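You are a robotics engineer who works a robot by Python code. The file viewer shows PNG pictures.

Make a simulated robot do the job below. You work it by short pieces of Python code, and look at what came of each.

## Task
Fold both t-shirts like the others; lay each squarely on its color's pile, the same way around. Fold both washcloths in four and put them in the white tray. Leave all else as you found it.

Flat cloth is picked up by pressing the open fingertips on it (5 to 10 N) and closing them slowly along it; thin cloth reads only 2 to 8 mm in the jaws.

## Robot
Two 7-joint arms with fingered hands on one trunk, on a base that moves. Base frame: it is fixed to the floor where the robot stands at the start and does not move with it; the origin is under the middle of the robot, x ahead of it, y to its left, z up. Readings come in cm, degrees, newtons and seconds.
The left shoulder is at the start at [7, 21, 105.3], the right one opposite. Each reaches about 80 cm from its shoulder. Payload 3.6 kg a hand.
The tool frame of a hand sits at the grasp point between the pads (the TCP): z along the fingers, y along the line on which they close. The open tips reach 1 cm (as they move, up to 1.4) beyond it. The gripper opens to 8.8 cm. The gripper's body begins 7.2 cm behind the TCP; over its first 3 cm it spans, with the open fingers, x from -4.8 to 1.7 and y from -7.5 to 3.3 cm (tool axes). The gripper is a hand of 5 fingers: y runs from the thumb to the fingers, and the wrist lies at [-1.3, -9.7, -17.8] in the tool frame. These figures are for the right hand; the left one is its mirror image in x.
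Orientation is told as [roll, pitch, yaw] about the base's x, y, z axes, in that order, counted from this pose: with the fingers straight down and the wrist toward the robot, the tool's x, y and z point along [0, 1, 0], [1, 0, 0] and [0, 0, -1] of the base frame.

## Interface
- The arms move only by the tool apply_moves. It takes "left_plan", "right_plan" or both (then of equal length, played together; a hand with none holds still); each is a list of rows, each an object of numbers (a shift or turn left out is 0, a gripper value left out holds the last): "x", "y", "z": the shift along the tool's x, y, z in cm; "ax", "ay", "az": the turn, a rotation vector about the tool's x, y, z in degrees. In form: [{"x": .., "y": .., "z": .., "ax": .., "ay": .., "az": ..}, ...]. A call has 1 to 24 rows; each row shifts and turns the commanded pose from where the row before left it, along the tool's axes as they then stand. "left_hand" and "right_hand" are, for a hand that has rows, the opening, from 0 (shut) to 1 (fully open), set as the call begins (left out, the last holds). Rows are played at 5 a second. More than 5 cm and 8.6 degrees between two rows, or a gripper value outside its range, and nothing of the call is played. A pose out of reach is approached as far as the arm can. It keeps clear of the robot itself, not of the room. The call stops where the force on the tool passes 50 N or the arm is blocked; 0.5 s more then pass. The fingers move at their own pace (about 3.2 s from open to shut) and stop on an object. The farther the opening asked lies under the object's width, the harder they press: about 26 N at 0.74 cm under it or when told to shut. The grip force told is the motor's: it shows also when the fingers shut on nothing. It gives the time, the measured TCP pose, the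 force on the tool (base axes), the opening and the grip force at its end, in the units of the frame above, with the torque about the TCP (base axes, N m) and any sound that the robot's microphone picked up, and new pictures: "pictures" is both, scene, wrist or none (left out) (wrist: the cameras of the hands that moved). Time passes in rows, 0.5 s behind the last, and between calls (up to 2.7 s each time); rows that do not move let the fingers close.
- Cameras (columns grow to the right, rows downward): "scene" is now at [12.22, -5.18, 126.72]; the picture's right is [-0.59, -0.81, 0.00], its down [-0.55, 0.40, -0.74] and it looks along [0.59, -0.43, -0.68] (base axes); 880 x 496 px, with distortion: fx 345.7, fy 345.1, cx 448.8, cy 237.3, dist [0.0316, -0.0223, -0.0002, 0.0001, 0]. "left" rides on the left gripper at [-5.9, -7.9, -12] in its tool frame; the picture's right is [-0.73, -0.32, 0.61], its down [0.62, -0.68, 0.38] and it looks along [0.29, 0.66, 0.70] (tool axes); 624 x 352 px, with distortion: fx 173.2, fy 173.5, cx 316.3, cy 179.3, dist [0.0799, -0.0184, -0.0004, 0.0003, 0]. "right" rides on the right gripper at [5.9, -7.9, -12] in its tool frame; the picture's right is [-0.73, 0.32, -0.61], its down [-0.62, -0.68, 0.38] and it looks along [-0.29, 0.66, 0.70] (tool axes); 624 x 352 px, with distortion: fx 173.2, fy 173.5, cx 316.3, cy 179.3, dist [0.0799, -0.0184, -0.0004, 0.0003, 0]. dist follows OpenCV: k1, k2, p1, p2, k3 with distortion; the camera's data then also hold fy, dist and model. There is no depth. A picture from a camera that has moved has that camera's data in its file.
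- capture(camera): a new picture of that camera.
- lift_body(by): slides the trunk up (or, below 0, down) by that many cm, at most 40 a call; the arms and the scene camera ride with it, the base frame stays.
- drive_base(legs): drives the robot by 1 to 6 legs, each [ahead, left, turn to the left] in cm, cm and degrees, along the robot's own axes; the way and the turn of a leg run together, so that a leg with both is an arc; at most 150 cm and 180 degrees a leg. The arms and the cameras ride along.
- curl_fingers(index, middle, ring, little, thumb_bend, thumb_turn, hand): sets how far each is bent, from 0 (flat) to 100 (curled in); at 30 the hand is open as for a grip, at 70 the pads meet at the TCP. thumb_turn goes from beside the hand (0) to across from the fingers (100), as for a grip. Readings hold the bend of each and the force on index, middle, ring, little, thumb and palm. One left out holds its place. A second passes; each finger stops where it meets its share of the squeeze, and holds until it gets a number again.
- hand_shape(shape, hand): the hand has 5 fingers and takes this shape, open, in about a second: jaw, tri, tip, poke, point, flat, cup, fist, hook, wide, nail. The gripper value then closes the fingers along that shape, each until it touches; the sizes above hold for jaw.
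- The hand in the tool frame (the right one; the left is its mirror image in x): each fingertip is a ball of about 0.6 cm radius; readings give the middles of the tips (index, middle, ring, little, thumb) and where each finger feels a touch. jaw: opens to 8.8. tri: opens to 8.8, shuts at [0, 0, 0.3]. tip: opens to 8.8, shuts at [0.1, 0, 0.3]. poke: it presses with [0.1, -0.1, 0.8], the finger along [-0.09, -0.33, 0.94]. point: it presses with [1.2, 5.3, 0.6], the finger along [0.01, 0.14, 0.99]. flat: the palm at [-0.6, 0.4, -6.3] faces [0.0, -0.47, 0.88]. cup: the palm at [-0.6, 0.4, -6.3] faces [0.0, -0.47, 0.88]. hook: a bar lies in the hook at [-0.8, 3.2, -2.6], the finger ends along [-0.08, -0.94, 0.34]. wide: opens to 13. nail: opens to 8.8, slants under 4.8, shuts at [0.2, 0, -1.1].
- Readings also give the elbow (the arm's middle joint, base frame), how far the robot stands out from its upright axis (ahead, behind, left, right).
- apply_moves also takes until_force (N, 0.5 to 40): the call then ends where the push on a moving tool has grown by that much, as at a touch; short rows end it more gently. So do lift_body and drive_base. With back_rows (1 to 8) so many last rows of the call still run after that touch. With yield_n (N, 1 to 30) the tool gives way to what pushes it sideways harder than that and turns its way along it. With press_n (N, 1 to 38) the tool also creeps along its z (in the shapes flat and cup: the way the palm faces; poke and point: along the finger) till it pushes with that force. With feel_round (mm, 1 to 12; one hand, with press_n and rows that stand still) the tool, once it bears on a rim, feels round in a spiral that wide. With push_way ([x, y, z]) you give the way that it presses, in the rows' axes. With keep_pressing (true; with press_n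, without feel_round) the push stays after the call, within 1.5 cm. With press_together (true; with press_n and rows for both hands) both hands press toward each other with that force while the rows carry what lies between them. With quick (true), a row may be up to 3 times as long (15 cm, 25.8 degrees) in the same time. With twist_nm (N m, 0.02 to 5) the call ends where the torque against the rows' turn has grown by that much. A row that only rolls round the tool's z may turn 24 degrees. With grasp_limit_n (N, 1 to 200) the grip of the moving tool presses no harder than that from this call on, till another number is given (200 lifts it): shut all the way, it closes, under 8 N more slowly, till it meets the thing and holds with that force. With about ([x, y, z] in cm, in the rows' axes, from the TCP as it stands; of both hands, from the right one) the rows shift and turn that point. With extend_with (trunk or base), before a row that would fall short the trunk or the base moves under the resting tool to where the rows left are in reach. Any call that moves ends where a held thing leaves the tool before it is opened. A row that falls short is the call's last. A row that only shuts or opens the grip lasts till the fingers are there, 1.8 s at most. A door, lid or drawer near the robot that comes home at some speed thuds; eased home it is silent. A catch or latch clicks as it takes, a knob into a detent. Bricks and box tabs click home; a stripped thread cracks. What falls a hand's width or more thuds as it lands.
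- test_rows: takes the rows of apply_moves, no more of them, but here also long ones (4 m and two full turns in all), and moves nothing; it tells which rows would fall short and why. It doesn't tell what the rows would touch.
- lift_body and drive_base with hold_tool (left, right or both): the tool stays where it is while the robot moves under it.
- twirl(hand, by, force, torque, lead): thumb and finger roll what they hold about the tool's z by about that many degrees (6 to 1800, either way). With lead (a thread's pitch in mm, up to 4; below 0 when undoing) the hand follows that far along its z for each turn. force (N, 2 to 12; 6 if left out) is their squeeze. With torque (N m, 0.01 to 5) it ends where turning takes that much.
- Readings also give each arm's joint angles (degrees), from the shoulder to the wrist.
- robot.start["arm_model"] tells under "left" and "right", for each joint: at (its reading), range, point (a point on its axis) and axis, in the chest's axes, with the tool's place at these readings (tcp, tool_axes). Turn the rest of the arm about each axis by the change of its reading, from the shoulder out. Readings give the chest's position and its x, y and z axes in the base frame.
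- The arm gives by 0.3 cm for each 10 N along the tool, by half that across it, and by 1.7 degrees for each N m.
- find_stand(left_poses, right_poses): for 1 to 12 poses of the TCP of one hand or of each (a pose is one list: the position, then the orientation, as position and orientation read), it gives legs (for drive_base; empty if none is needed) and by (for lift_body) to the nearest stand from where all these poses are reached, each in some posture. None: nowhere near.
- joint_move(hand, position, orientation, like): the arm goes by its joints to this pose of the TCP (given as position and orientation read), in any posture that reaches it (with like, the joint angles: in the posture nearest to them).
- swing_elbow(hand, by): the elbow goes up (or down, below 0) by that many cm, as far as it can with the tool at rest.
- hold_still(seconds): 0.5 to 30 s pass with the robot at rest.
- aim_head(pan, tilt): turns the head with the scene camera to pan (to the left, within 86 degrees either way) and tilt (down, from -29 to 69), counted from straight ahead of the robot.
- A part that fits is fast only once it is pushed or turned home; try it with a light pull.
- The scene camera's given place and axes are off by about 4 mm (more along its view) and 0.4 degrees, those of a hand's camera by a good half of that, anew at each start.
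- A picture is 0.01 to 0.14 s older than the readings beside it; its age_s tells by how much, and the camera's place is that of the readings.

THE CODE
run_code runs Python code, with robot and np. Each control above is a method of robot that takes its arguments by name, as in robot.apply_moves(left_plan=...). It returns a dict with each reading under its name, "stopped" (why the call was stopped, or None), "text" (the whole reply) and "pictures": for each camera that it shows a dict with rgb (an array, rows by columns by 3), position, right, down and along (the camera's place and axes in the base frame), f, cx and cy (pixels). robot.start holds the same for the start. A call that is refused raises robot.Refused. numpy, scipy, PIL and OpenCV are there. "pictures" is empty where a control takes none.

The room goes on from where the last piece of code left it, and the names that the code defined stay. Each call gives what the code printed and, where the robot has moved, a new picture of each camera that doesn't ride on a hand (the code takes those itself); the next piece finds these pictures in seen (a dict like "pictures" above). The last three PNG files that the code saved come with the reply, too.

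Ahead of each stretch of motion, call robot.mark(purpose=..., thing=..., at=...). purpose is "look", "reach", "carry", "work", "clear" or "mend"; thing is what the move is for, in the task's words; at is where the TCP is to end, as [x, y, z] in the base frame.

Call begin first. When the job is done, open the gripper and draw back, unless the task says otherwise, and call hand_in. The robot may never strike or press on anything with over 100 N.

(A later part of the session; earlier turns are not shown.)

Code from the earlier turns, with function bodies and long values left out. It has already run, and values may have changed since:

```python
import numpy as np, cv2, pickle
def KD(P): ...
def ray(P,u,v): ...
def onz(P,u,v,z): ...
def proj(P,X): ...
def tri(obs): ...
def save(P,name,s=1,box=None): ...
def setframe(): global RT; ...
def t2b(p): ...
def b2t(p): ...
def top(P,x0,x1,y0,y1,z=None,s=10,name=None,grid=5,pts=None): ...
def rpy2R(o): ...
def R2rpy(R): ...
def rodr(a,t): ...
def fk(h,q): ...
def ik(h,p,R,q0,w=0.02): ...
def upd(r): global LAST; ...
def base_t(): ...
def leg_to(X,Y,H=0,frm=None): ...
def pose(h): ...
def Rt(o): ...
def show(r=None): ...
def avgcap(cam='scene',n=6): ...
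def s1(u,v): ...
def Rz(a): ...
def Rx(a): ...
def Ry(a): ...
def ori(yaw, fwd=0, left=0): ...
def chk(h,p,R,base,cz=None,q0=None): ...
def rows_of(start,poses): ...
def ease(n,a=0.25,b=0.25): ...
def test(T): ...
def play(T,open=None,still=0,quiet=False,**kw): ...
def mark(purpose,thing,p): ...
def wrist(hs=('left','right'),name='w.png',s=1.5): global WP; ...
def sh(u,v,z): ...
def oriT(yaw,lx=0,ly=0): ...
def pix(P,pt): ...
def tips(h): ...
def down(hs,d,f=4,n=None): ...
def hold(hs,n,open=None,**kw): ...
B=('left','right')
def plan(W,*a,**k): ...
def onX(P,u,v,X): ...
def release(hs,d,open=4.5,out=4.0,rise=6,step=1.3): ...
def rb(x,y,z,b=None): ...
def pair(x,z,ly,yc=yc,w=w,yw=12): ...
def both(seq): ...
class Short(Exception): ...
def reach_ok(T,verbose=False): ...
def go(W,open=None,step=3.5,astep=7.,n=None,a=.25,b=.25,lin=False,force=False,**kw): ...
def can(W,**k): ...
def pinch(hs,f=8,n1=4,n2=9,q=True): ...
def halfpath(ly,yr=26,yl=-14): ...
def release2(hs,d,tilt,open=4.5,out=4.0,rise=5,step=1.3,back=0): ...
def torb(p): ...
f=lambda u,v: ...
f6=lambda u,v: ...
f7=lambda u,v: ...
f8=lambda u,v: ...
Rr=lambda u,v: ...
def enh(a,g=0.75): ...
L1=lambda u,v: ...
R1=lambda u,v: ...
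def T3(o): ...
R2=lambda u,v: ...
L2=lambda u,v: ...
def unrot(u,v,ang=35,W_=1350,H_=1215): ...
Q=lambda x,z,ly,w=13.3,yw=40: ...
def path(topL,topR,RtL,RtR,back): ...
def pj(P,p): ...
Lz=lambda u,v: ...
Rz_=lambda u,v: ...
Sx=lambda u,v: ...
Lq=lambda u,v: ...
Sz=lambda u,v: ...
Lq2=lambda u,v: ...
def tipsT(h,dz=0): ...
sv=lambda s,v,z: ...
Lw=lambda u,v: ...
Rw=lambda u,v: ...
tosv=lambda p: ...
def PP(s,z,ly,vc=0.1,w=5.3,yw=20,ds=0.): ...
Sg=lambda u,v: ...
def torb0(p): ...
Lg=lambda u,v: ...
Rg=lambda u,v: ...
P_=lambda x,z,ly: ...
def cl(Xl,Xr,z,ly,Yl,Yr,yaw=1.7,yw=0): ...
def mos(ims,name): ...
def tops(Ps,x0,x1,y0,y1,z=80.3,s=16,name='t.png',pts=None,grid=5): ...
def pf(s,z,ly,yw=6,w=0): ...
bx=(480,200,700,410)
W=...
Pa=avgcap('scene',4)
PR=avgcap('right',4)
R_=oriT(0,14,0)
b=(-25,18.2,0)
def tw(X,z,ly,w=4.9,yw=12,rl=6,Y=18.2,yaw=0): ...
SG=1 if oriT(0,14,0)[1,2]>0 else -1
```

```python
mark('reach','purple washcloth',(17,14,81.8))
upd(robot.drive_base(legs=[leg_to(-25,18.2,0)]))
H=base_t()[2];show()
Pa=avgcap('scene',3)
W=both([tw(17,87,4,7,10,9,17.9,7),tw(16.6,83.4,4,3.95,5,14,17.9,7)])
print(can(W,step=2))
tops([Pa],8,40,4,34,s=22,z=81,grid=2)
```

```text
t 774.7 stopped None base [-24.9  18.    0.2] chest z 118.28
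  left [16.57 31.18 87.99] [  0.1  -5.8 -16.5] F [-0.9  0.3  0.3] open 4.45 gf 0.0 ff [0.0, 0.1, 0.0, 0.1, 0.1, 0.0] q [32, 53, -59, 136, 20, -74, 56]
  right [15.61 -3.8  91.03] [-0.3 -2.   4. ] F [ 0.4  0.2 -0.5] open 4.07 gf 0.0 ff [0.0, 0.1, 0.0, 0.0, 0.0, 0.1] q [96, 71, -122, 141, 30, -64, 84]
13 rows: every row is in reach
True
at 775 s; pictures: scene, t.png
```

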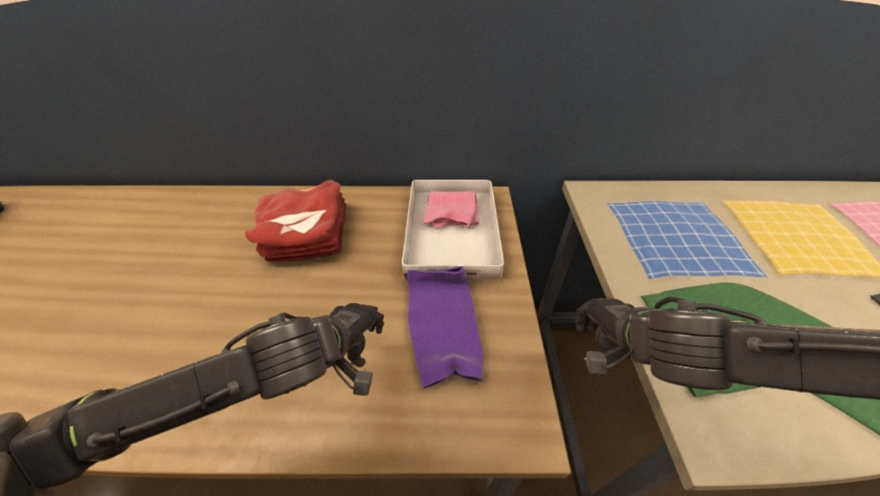

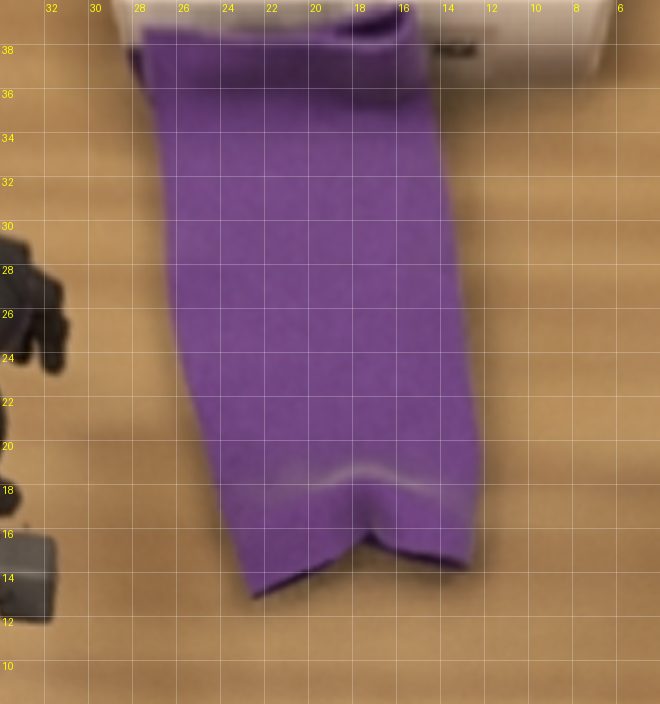

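```python
W=both([tw(17,87,4,7,10,9,17.85,7),tw(16.7,83.4,4,3.85,5,14,17.85,7)])
go(W,open=3.2,step=2)
wrist()
PL=avgcap('left',3);PR=avgcap('right',3)
pts=[t[:2] for h in B for t in tipsT(h)]
for h in B: print(np.round(tipsT(h),1).tolist())
tops([PL,PR],8,26,8,28,s=36,z=81,pts=pts,grid=2)
```

```text
t 777.7 stopped None base [-24.9  18.1   0.2] chest z 118.29
  left [16.22 21.82 83.39] [-14.2  -3.7   3. ] F [0.3 0.4 0.7] open 3.29 gf 0.0 ff [0.0, 0.0, 0.0, 0.1, 0.1, 0.0] q [48, 38, -87, 126, 8, -80, 98]
  right [17.2  14.13 83.42] [14.  -3.9 10.8] F [0.7 0.3 0.5] open 3.13 gf 0.1 ff [0.0, 0.1, 0.0, 0.0, 0.0, 0.0] q [75, 40, -114, 125, 14, -59, 107]
   ["left joints allow a turn about the tool's z of: [360.0, 0.0]", "right joints allow a turn about the tool's z of: [80.0, -350.0]"]
[[18.4, 21.4, 83.4], [18.4, 22.7, 83.0], [18.4, 24.2, 82.9], [18.4, 25.7, 83.7], [14.0, 21.6, 83.0]]
[[19.3, 15.1, 83.4], [19.5, 13.8, 83.1], [19.9, 12.4, 83.0], [20.3, 10.9, 83.7], [14.9, 13.8, 83.0]]
at 778 s; pictures: scene, w.png, t.png
```

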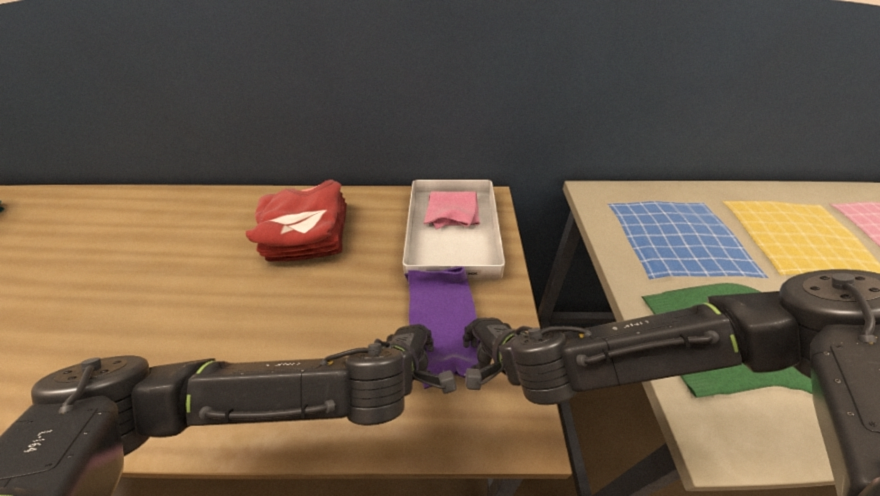

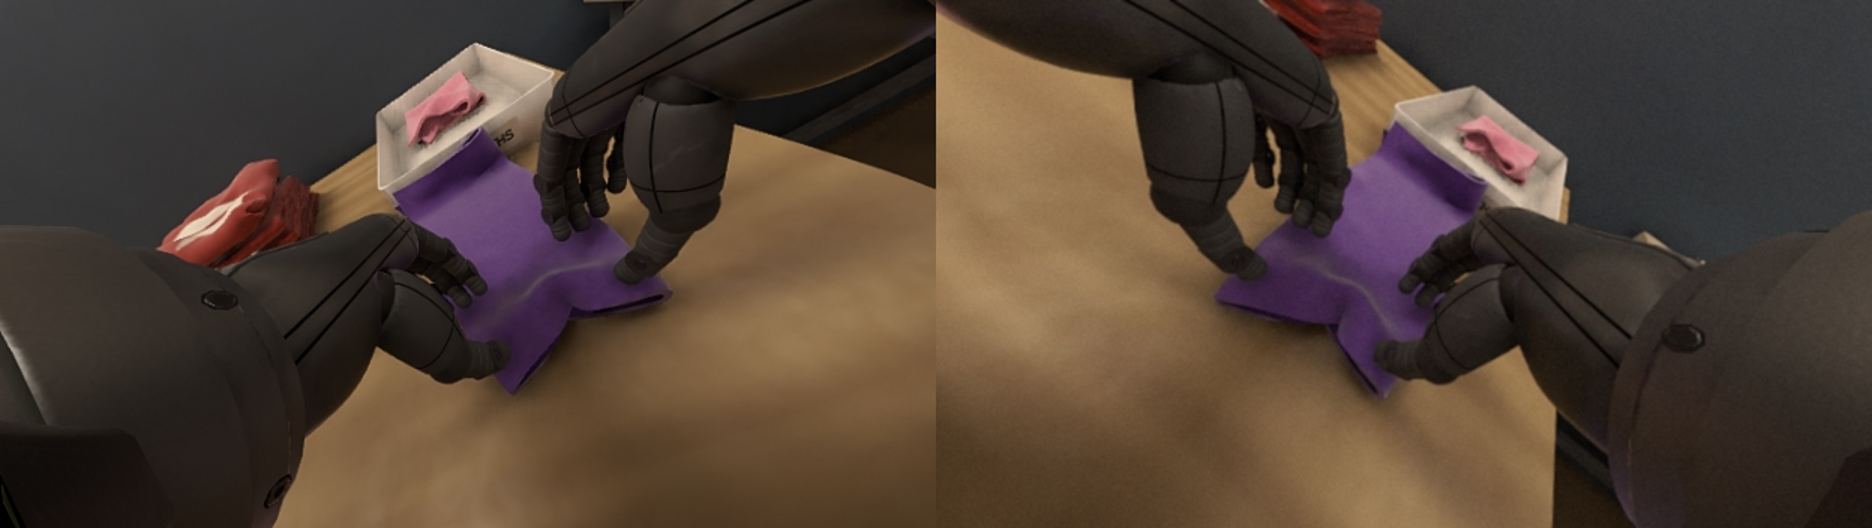

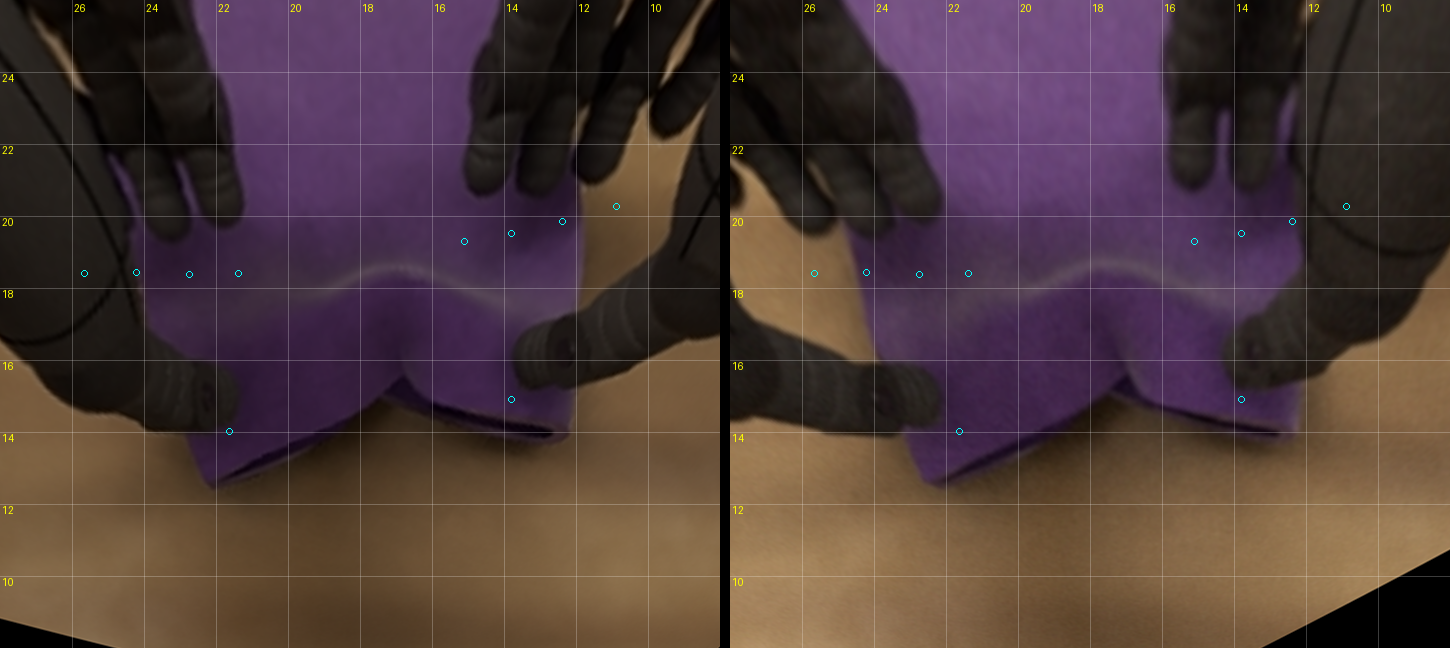

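```python
import inspect
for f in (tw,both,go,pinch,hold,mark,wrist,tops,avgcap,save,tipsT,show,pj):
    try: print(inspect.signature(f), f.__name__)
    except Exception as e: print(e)
show()
P=avgcap('scene',3)
save(P,'s.png',2,None) if False else None
from PIL import Image
Image.fromarray(np.asarray(P['rgb']).astype(np.uint8)).resize((1760,992)).save('s.png')
wrist(B)
print(tipsT('left'),tipsT('right'))
```

```text
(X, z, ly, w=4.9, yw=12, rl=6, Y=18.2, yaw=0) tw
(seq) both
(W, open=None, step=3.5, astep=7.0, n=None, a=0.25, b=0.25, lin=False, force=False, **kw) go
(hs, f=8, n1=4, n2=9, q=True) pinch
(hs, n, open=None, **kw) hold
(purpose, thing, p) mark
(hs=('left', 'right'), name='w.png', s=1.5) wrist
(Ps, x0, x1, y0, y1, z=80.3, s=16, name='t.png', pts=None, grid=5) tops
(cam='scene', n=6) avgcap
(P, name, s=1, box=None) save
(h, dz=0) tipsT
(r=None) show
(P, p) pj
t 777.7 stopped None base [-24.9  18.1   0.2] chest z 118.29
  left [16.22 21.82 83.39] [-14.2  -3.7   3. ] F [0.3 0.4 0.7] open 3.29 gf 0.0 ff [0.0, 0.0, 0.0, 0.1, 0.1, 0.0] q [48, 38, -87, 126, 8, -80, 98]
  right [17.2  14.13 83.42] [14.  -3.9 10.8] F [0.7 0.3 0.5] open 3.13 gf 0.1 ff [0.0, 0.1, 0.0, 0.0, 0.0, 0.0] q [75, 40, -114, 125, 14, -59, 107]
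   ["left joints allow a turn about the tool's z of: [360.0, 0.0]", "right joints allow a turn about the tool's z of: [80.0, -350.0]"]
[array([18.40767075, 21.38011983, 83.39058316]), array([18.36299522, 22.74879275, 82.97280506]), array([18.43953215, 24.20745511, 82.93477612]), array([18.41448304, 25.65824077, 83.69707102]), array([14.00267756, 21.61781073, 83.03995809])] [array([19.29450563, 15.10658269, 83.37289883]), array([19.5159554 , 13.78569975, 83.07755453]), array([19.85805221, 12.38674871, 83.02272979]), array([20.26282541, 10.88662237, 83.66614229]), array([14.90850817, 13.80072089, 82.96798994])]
at 778 s; pictures: s.png, w.png
```

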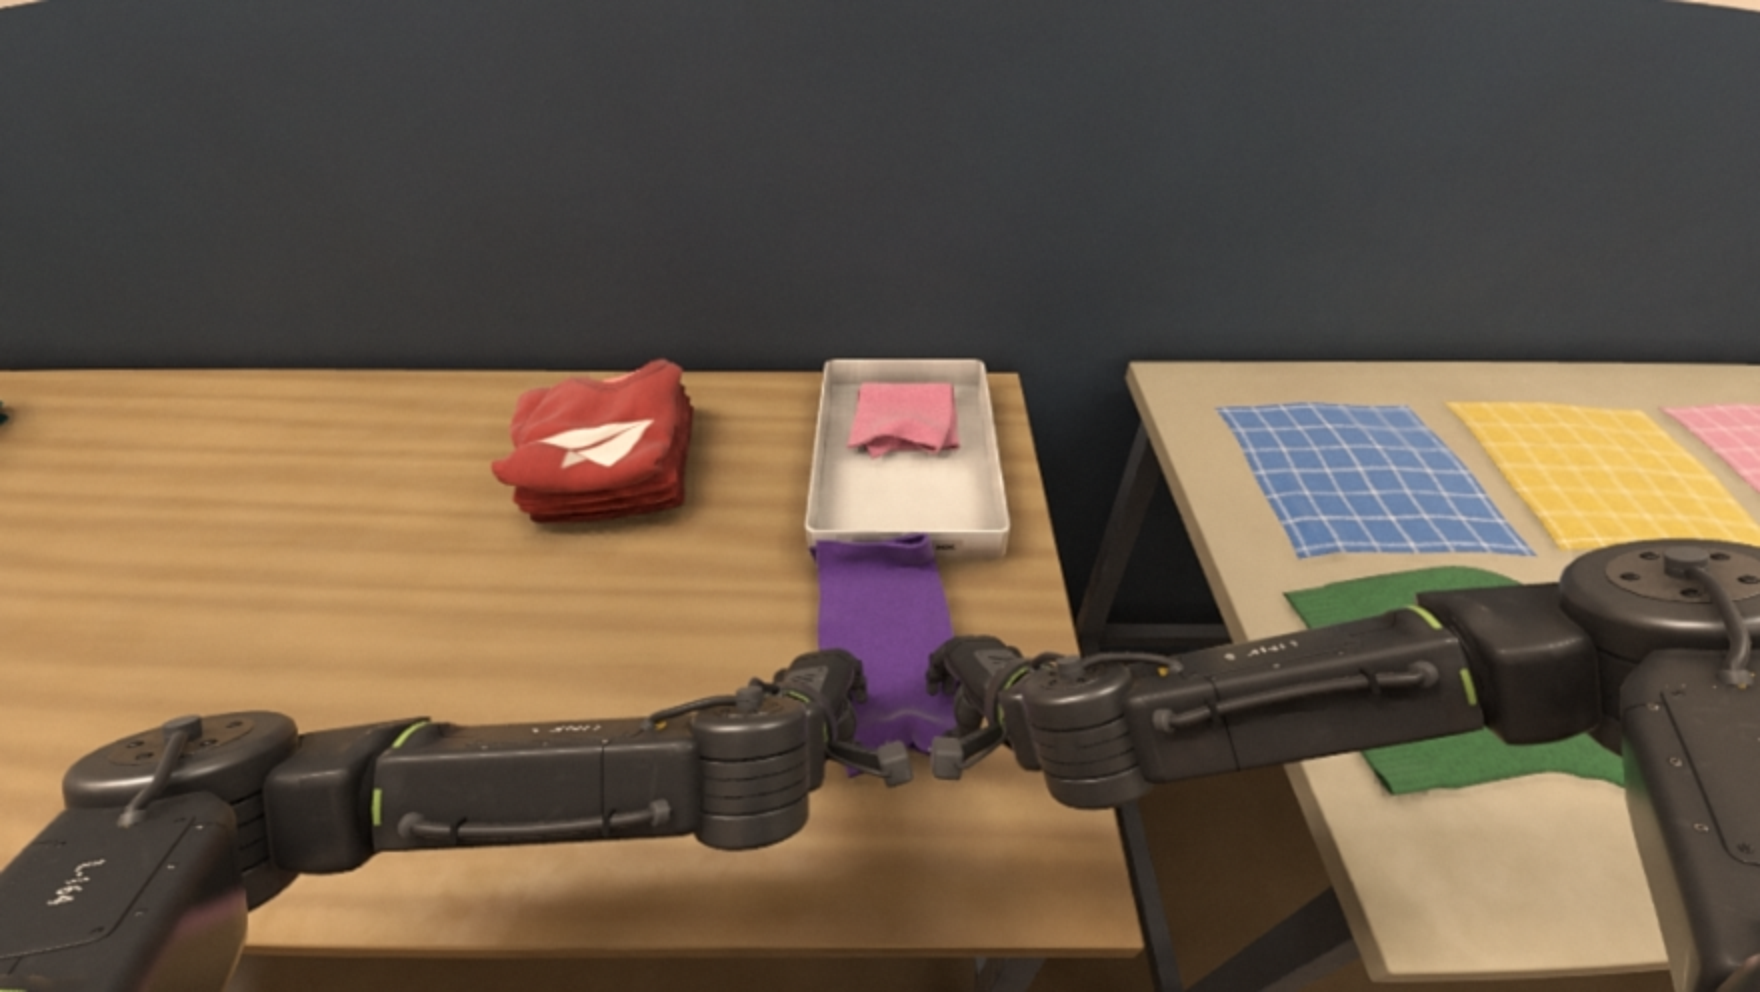

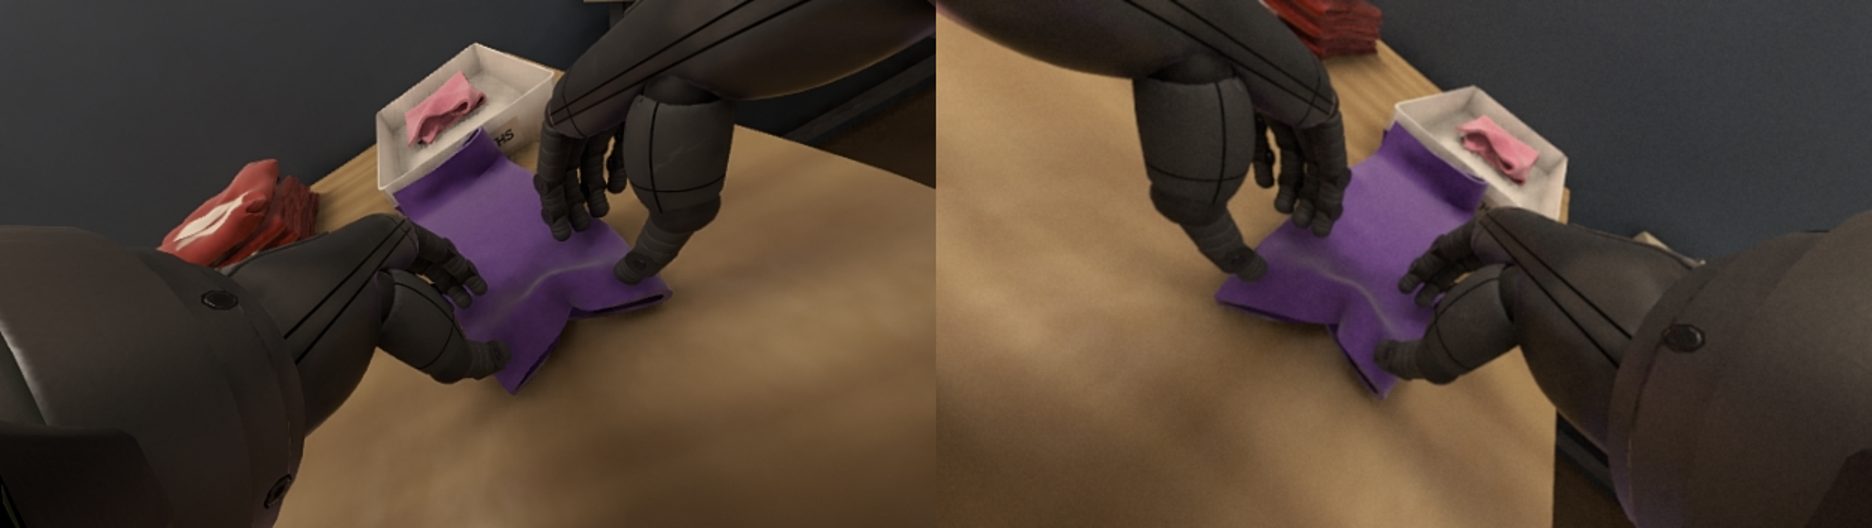

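```python
W=both([tw(16.7,82.0,4,3.8,5,14,17.8,7)])
print({h:np.round(W[h][0][0],2) for h in W})
r=go(W,step=0.8)
pinch(B,9,n2=7)
show()
wrist(B)
print(np.round(tipsT('left'),1),np.round(tipsT('right'),1))
```

```text
{'left': array([16.24, 21.57, 82.  ]), 'right': array([17.16, 14.03, 82.  ])}
t 778.8 stopped None base [-24.9  18.1   0.2] chest z 118.29
  left [16.27 21.52 82.06] [-14.2  -3.7   3. ] F [ 0.4 -0.1  1.1] open 3.29 gf 0.1 ff [0.0, 0.1, 0.0, 0.1, 0.0, 0.0] q [47, 37, -88, 124, 7, -78, 98]
  right [17.15 14.02 82.  ] [14.  -3.8 11.3] F [ 0.7 -0.   1.5] open 3.13 gf 0.1 ff [0.1, 0.1, 0.1, 0.0, 0.0, 0.0] q [73, 40, -114, 123, 12, -58, 106]
   ["left joints allow a turn about the tool's z of: [360.0, 0.0]", "right joints allow a turn about the tool's z of: [80.0, -340.0]"]
t 783.2 stopped None base [-24.9  18.1   0.2] chest z 118.3
  left [16.3  21.4  81.64] [-14.2  -4.    3.1] F [0.  0.7 9.4] open 0.0 gf 25.9 ff [0.0, 0.0, 0.0, 0.1, 0.0, 0.1] q [46, 36, -88, 123, 6, -78, 98]
  right [17.17 14.13 81.68] [13.9 -4.  11.4] F [ 1.4 -1.   9.9] open 0.0 gf 25.6 ff [0.0, 0.0, 0.1, 0.0, 0.0, 0.0] q [73, 40, -114, 122, 12, -58, 106]
   ["left joints allow a turn about the tool's z of: [360.0, 0.0]", "right joints allow a turn about the tool's z of: [80.0, -340.0]"]
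   left tips [[-0.65, 0.65, 0.39], [0.83, 0.54, 0.21], [2.29, -0.13, 0.03], [3.61, -0.01, -0.98], [-0.11, -0.77, 0.31]]
   right tips [[0.48, 0.3, 0.33], [-0.97, 0.06, 0.39], [-2.34, -0.12, 0.11], [-3.55, -0.02, -1.04], [0.24, -1.24, 0.21]]
t 783.2 stopped None base [-24.9  18.1   0.2] chest z 118.3
  left [16.3  21.4  81.64] [-14.2  -4.    3.1] F [0.  0.7 9.4] open 0.0 gf 25.9 ff [0.0, 0.0, 0.0, 0.1, 0.0, 0.1] q [46, 36, -88, 123, 6, -78, 98]
  right [17.17 14.13 81.68] [13.9 -4.  11.4] F [ 1.4 -1.   9.9] open 0.0 gf 25.6 ff [0.0, 0.0, 0.1, 0.0, 0.0, 0.0] q [73, 40, -114, 122, 12, -58, 106]
   ["left joints allow a turn about the tool's z of: [360.0, 0.0]", "right joints allow a turn about the tool's z of: [80.0, -340.0]"]
[[17.  20.7 81.5]
 [16.8 22.2 81.3]
 [16.1 23.6 81. ]
 [16.1 25.1 81.7]
 [15.6 21.2 81.3]] [[17.4 14.7 81.5]
 [17.4 13.3 81.1]
 [17.5 11.9 81. ]
 [17.9 10.5 81.8]
 [15.9 14.2 81.4]]
at 783 s; pictures: scene, w.png
```

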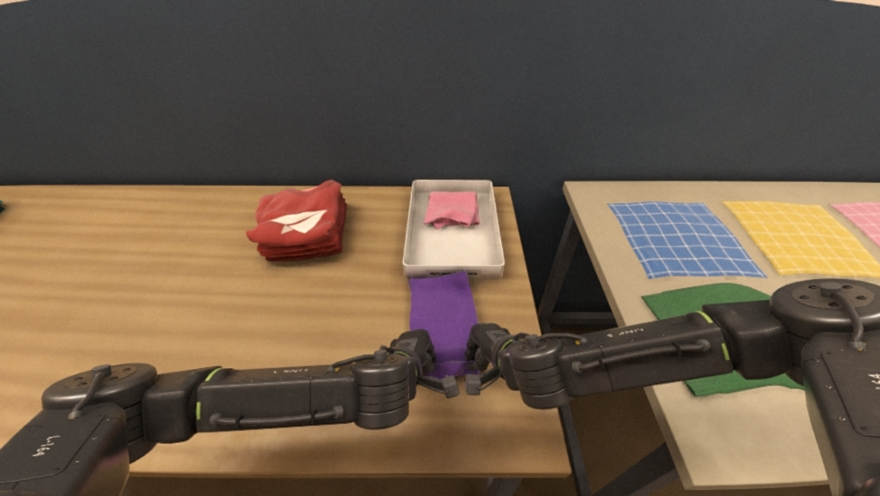

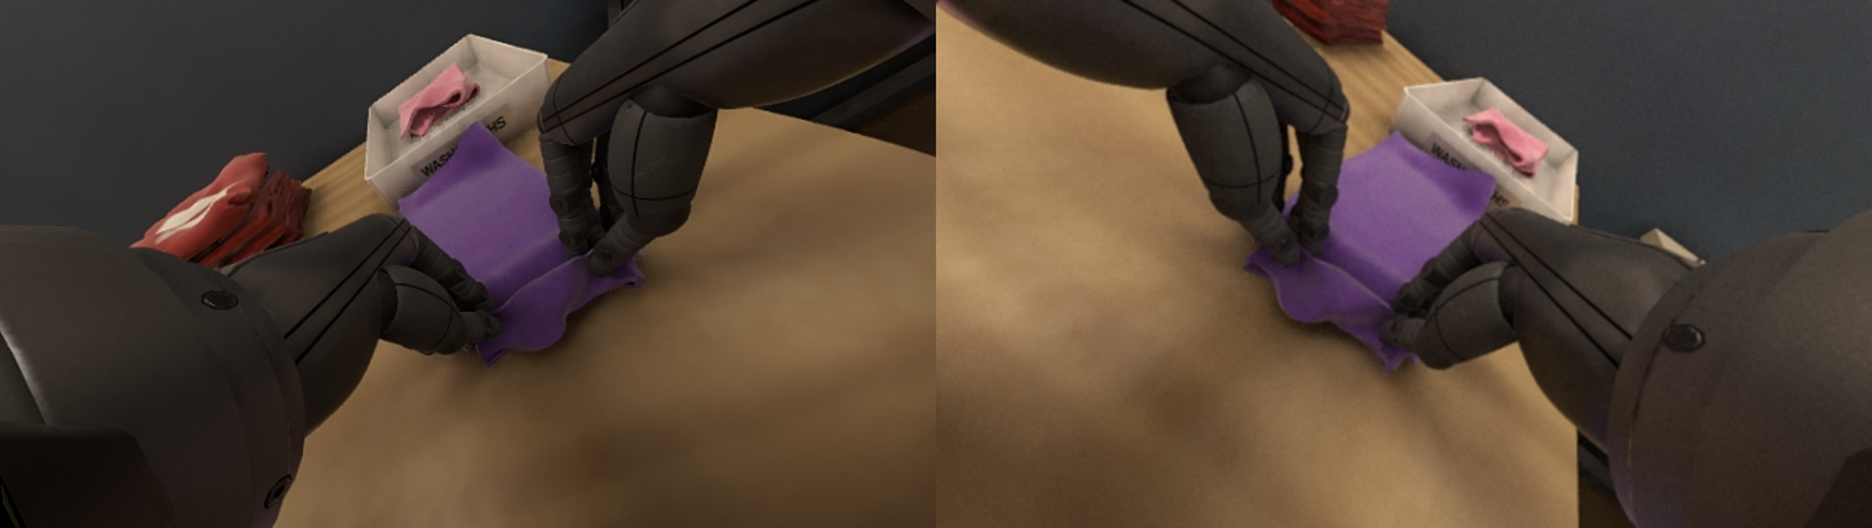

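```python
mark("carry","purple washcloth",(42.8,18.2,84))
W=both([tw(16.9,84.5,4.5,3.9,5.5,13.5,17.85,6),tw(18.0,89,6,4.3,8,11,18.0,3)])
r=go(W,step=1.5)
wrist(B,s=2)
print(np.round(tipsT('left'),1),np.round(tipsT('right'),1))
```

```text
t 785.1 stopped None base [-24.9  18.1   0.2] chest z 118.34
  left [17.74 22.06 88.67] [-11.   -5.9  -4.1] F [ 0.5 -6.4 -0.2] open 0.0 gf 26.2 ff [0.0, 0.1, 0.0, 0.0, 0.0, 0.1] q [55, 39, -84, 130, 17, -80, 89]
  right [18.18 13.98 88.64] [11.2 -5.6  9.7] F [0.9 6.6 0.2] open 0.0 gf 25.7 ff [0.1, 0.1, 0.0, 0.0, 0.1, 0.0] q [81, 40, -110, 130, 22, -66, 103]
   ["left joints allow a turn about the tool's z of: [70.0, 0.0]", "right joints allow a turn about the tool's z of: [70.0, -360.0]"]
[[18.2 21.3 88.3]
 [18.4 22.8 88.4]
 [17.8 24.3 88.2]
 [18.  25.8 88.9]
 [17.  21.9 88.3]] [[18.4 14.7 88.3]
 [18.6 13.3 88.1]
 [18.5 11.7 88.1]
 [18.8 10.3 89. ]
 [17.1 14.1 88.3]]
at 785 s; pictures: scene
```

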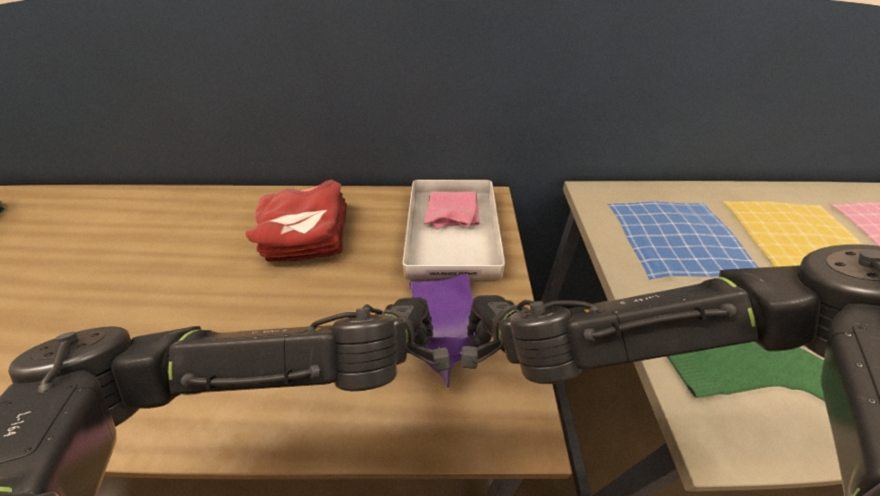

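View /tmp/w.png

```text
The path /tmp/w.png does not exist. Please provide a valid path.
```

```python
import os
print(os.getcwd())
PL=avgcap('left',4);PR=avgcap('right',4);PS=avgcap('scene',4)
save(PL,'a.png',4,(170,50,470,300));save(PR,'b.png',4,(150,50,450,300));save(PS,'c.png',6,(370,240,530,410))
```

```text
/workdir/runs/start0
at 785 s; pictures: a.png, b.png, c.png
```

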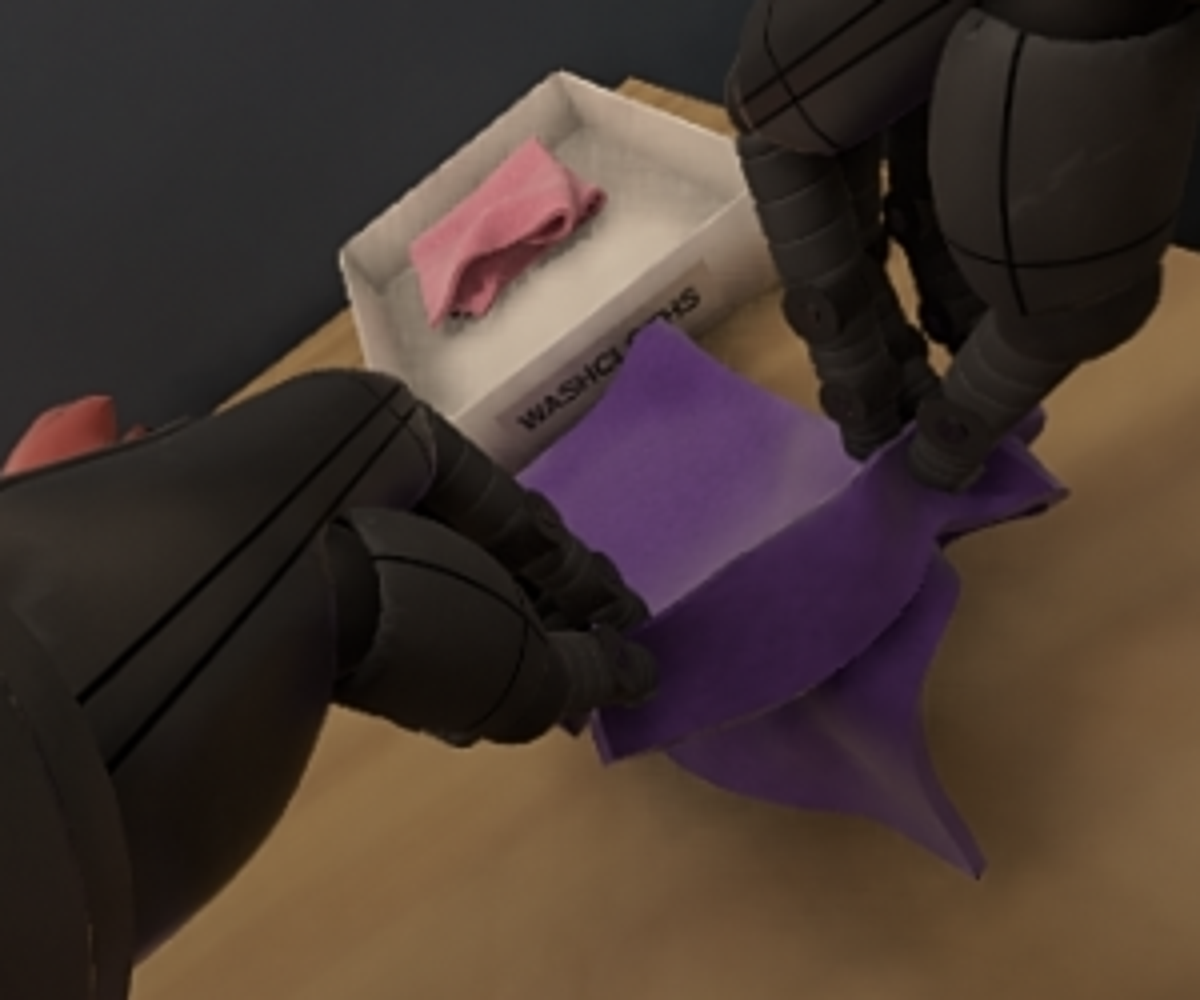

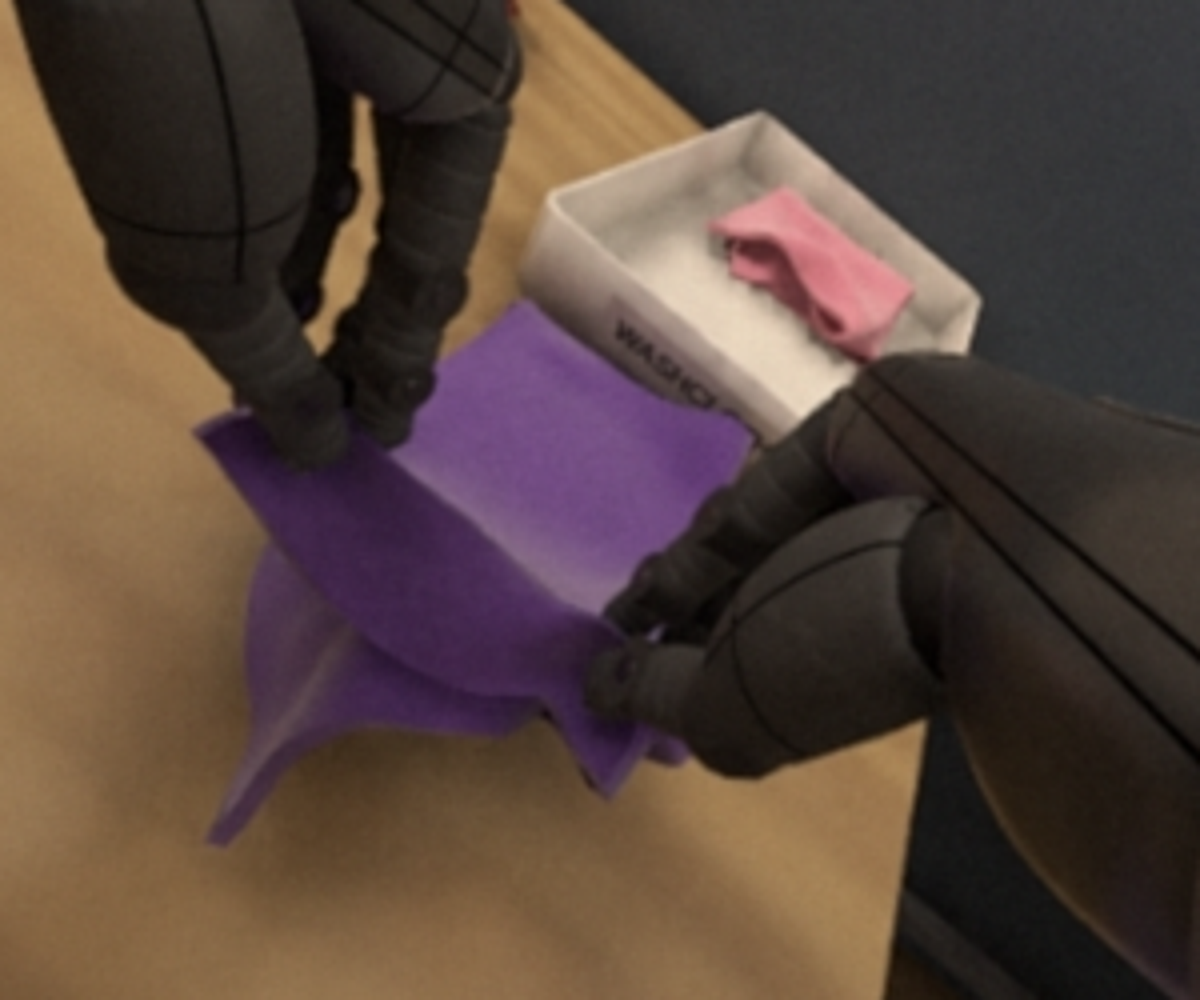

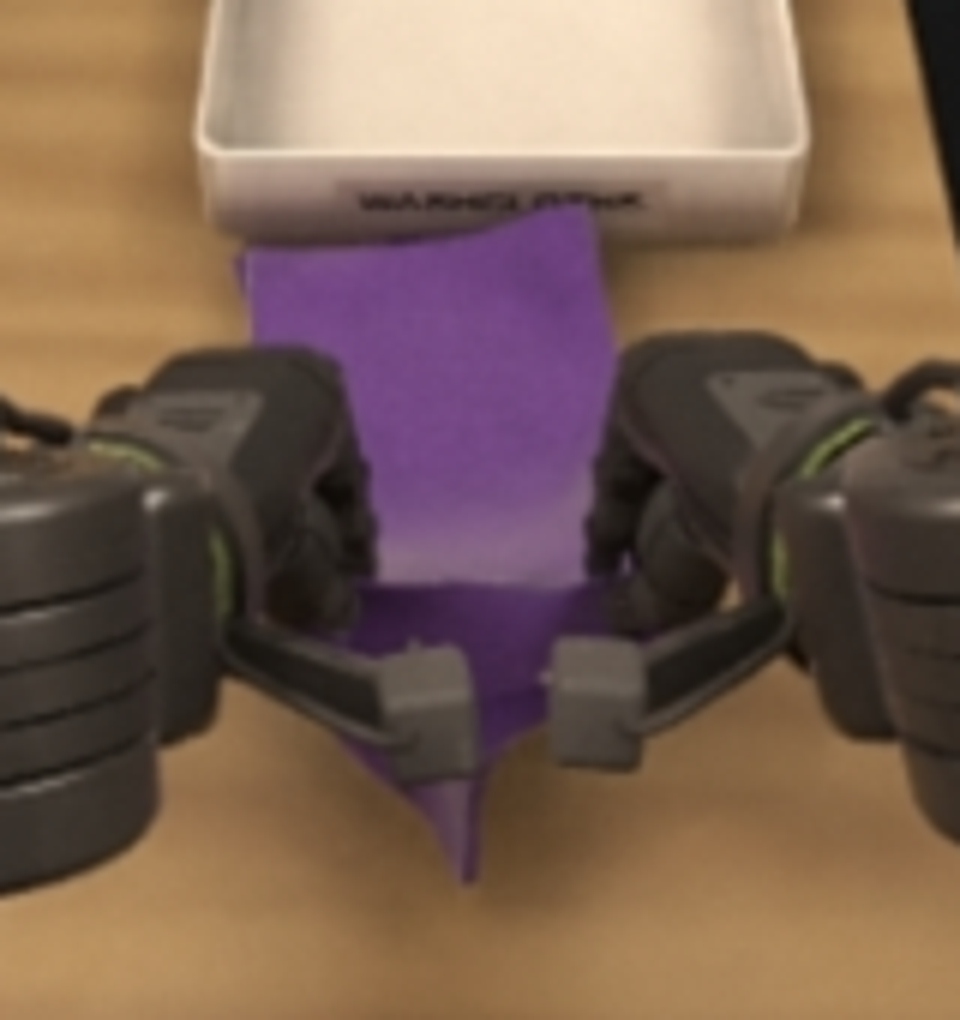

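```python
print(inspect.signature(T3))
import cv2
def ray(P,px):
    K=np.array([[P['f'],0,P['cx']],[0,P.get('fy',P['f']),P['cy']],[0,0,1.]])
    u=cv2.undistortPoints(np.array([[px]],float),K,np.array(P['dist'],float))[0,0]
    d=np.array(P['right'])*u[0]+np.array(P['down'])*u[1]+np.array(P['along'])
    return np.array(P['position'],float),d/np.linalg.norm(d)
def tri(*obs):
    A=np.zeros((3,3));b=np.zeros(3)
    for P,px in obs:
        o,d=ray(P,px);M=np.eye(3)-np.outer(d,d);A+=M;b+=M@o
    x=np.linalg.solve(A,b)
    e=[np.linalg.norm(np.cross(x-ray(P,px)[0],ray(P,px)[1])) for P,px in obs]
    return np.round(b2t(x),1),np.round(e,2)
a=lambda x,y:(170+x/4,50+y/4); b=lambda x,y:(150+x/4,50+y/4); c=lambda x,y:(370+x/6,240+y/6)
print('L corner',tri((PL,a(980,878)),(PR,b(215,843)),(PS,c(468,882))))
print('T left corner',tri((PL,a(608,762)),(PR,b(195,432))))
print('spine corner',tri((PL,a(1068,492)),(PR,b(608,797))))
print('far right',tri((PL,a(657,321)),(PR,b(752,430)),(PS,c(587,206))))
print('far left',tri((PR,b(524,300)),(PS,c(247,255))))
```

```text
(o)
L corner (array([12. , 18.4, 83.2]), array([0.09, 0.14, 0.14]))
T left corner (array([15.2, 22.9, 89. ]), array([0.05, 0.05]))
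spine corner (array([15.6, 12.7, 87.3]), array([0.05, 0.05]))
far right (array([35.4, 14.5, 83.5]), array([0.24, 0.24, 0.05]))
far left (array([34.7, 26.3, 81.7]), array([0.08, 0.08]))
at 785 s; pictures: none, as the robot has not moved
```

```python
mark("mend","purple washcloth",(17,18.5,82.5))
W=both([tw(17.8,85.8,5.5,3.95,7,12,18.2,4),tw(17.6,83.8,4.5,3.9,6,13,16.4,5),tw(17.4,82.6,4,3.9,5.5,13.5,15.0,5)])
r=go(W,step=1.0)
PL=avgcap('left',4);PR=avgcap('right',4);PS=avgcap('scene',4)
save(PL,'a.png',4,(170,50,470,300));save(PR,'b.png',4,(150,50,450,300));save(PS,'c.png',6,(370,240,530,410))
```

```text
t 787.4 stopped None base [-24.9  18.1   0.2] chest z 118.22
  left [17.11 19.02 82.62] [-13.4  -4.2   0.5] F [ 0.9 -3.9  0.8] open 0.0 gf 25.6 ff [0.0, 0.0, 0.0, 0.0, 0.0, 0.0] q [48, 32, -87, 122, 8, -79, 96]
  right [17.82 11.03 82.67] [13.4 -4.2  9.5] F [0.6 4.5 0.7] open 0.0 gf 25.7 ff [0.1, 0.0, 0.0, 0.0, 0.0, 0.0] q [74, 45, -114, 125, 12, -57, 105]
   ["left joints allow a turn about the tool's z of: [360.0, 0.0]", "right joints allow a turn about the tool's z of: [80.0, -340.0]"]
at 787 s; pictures: scene, a.png, b.png, c.png
```

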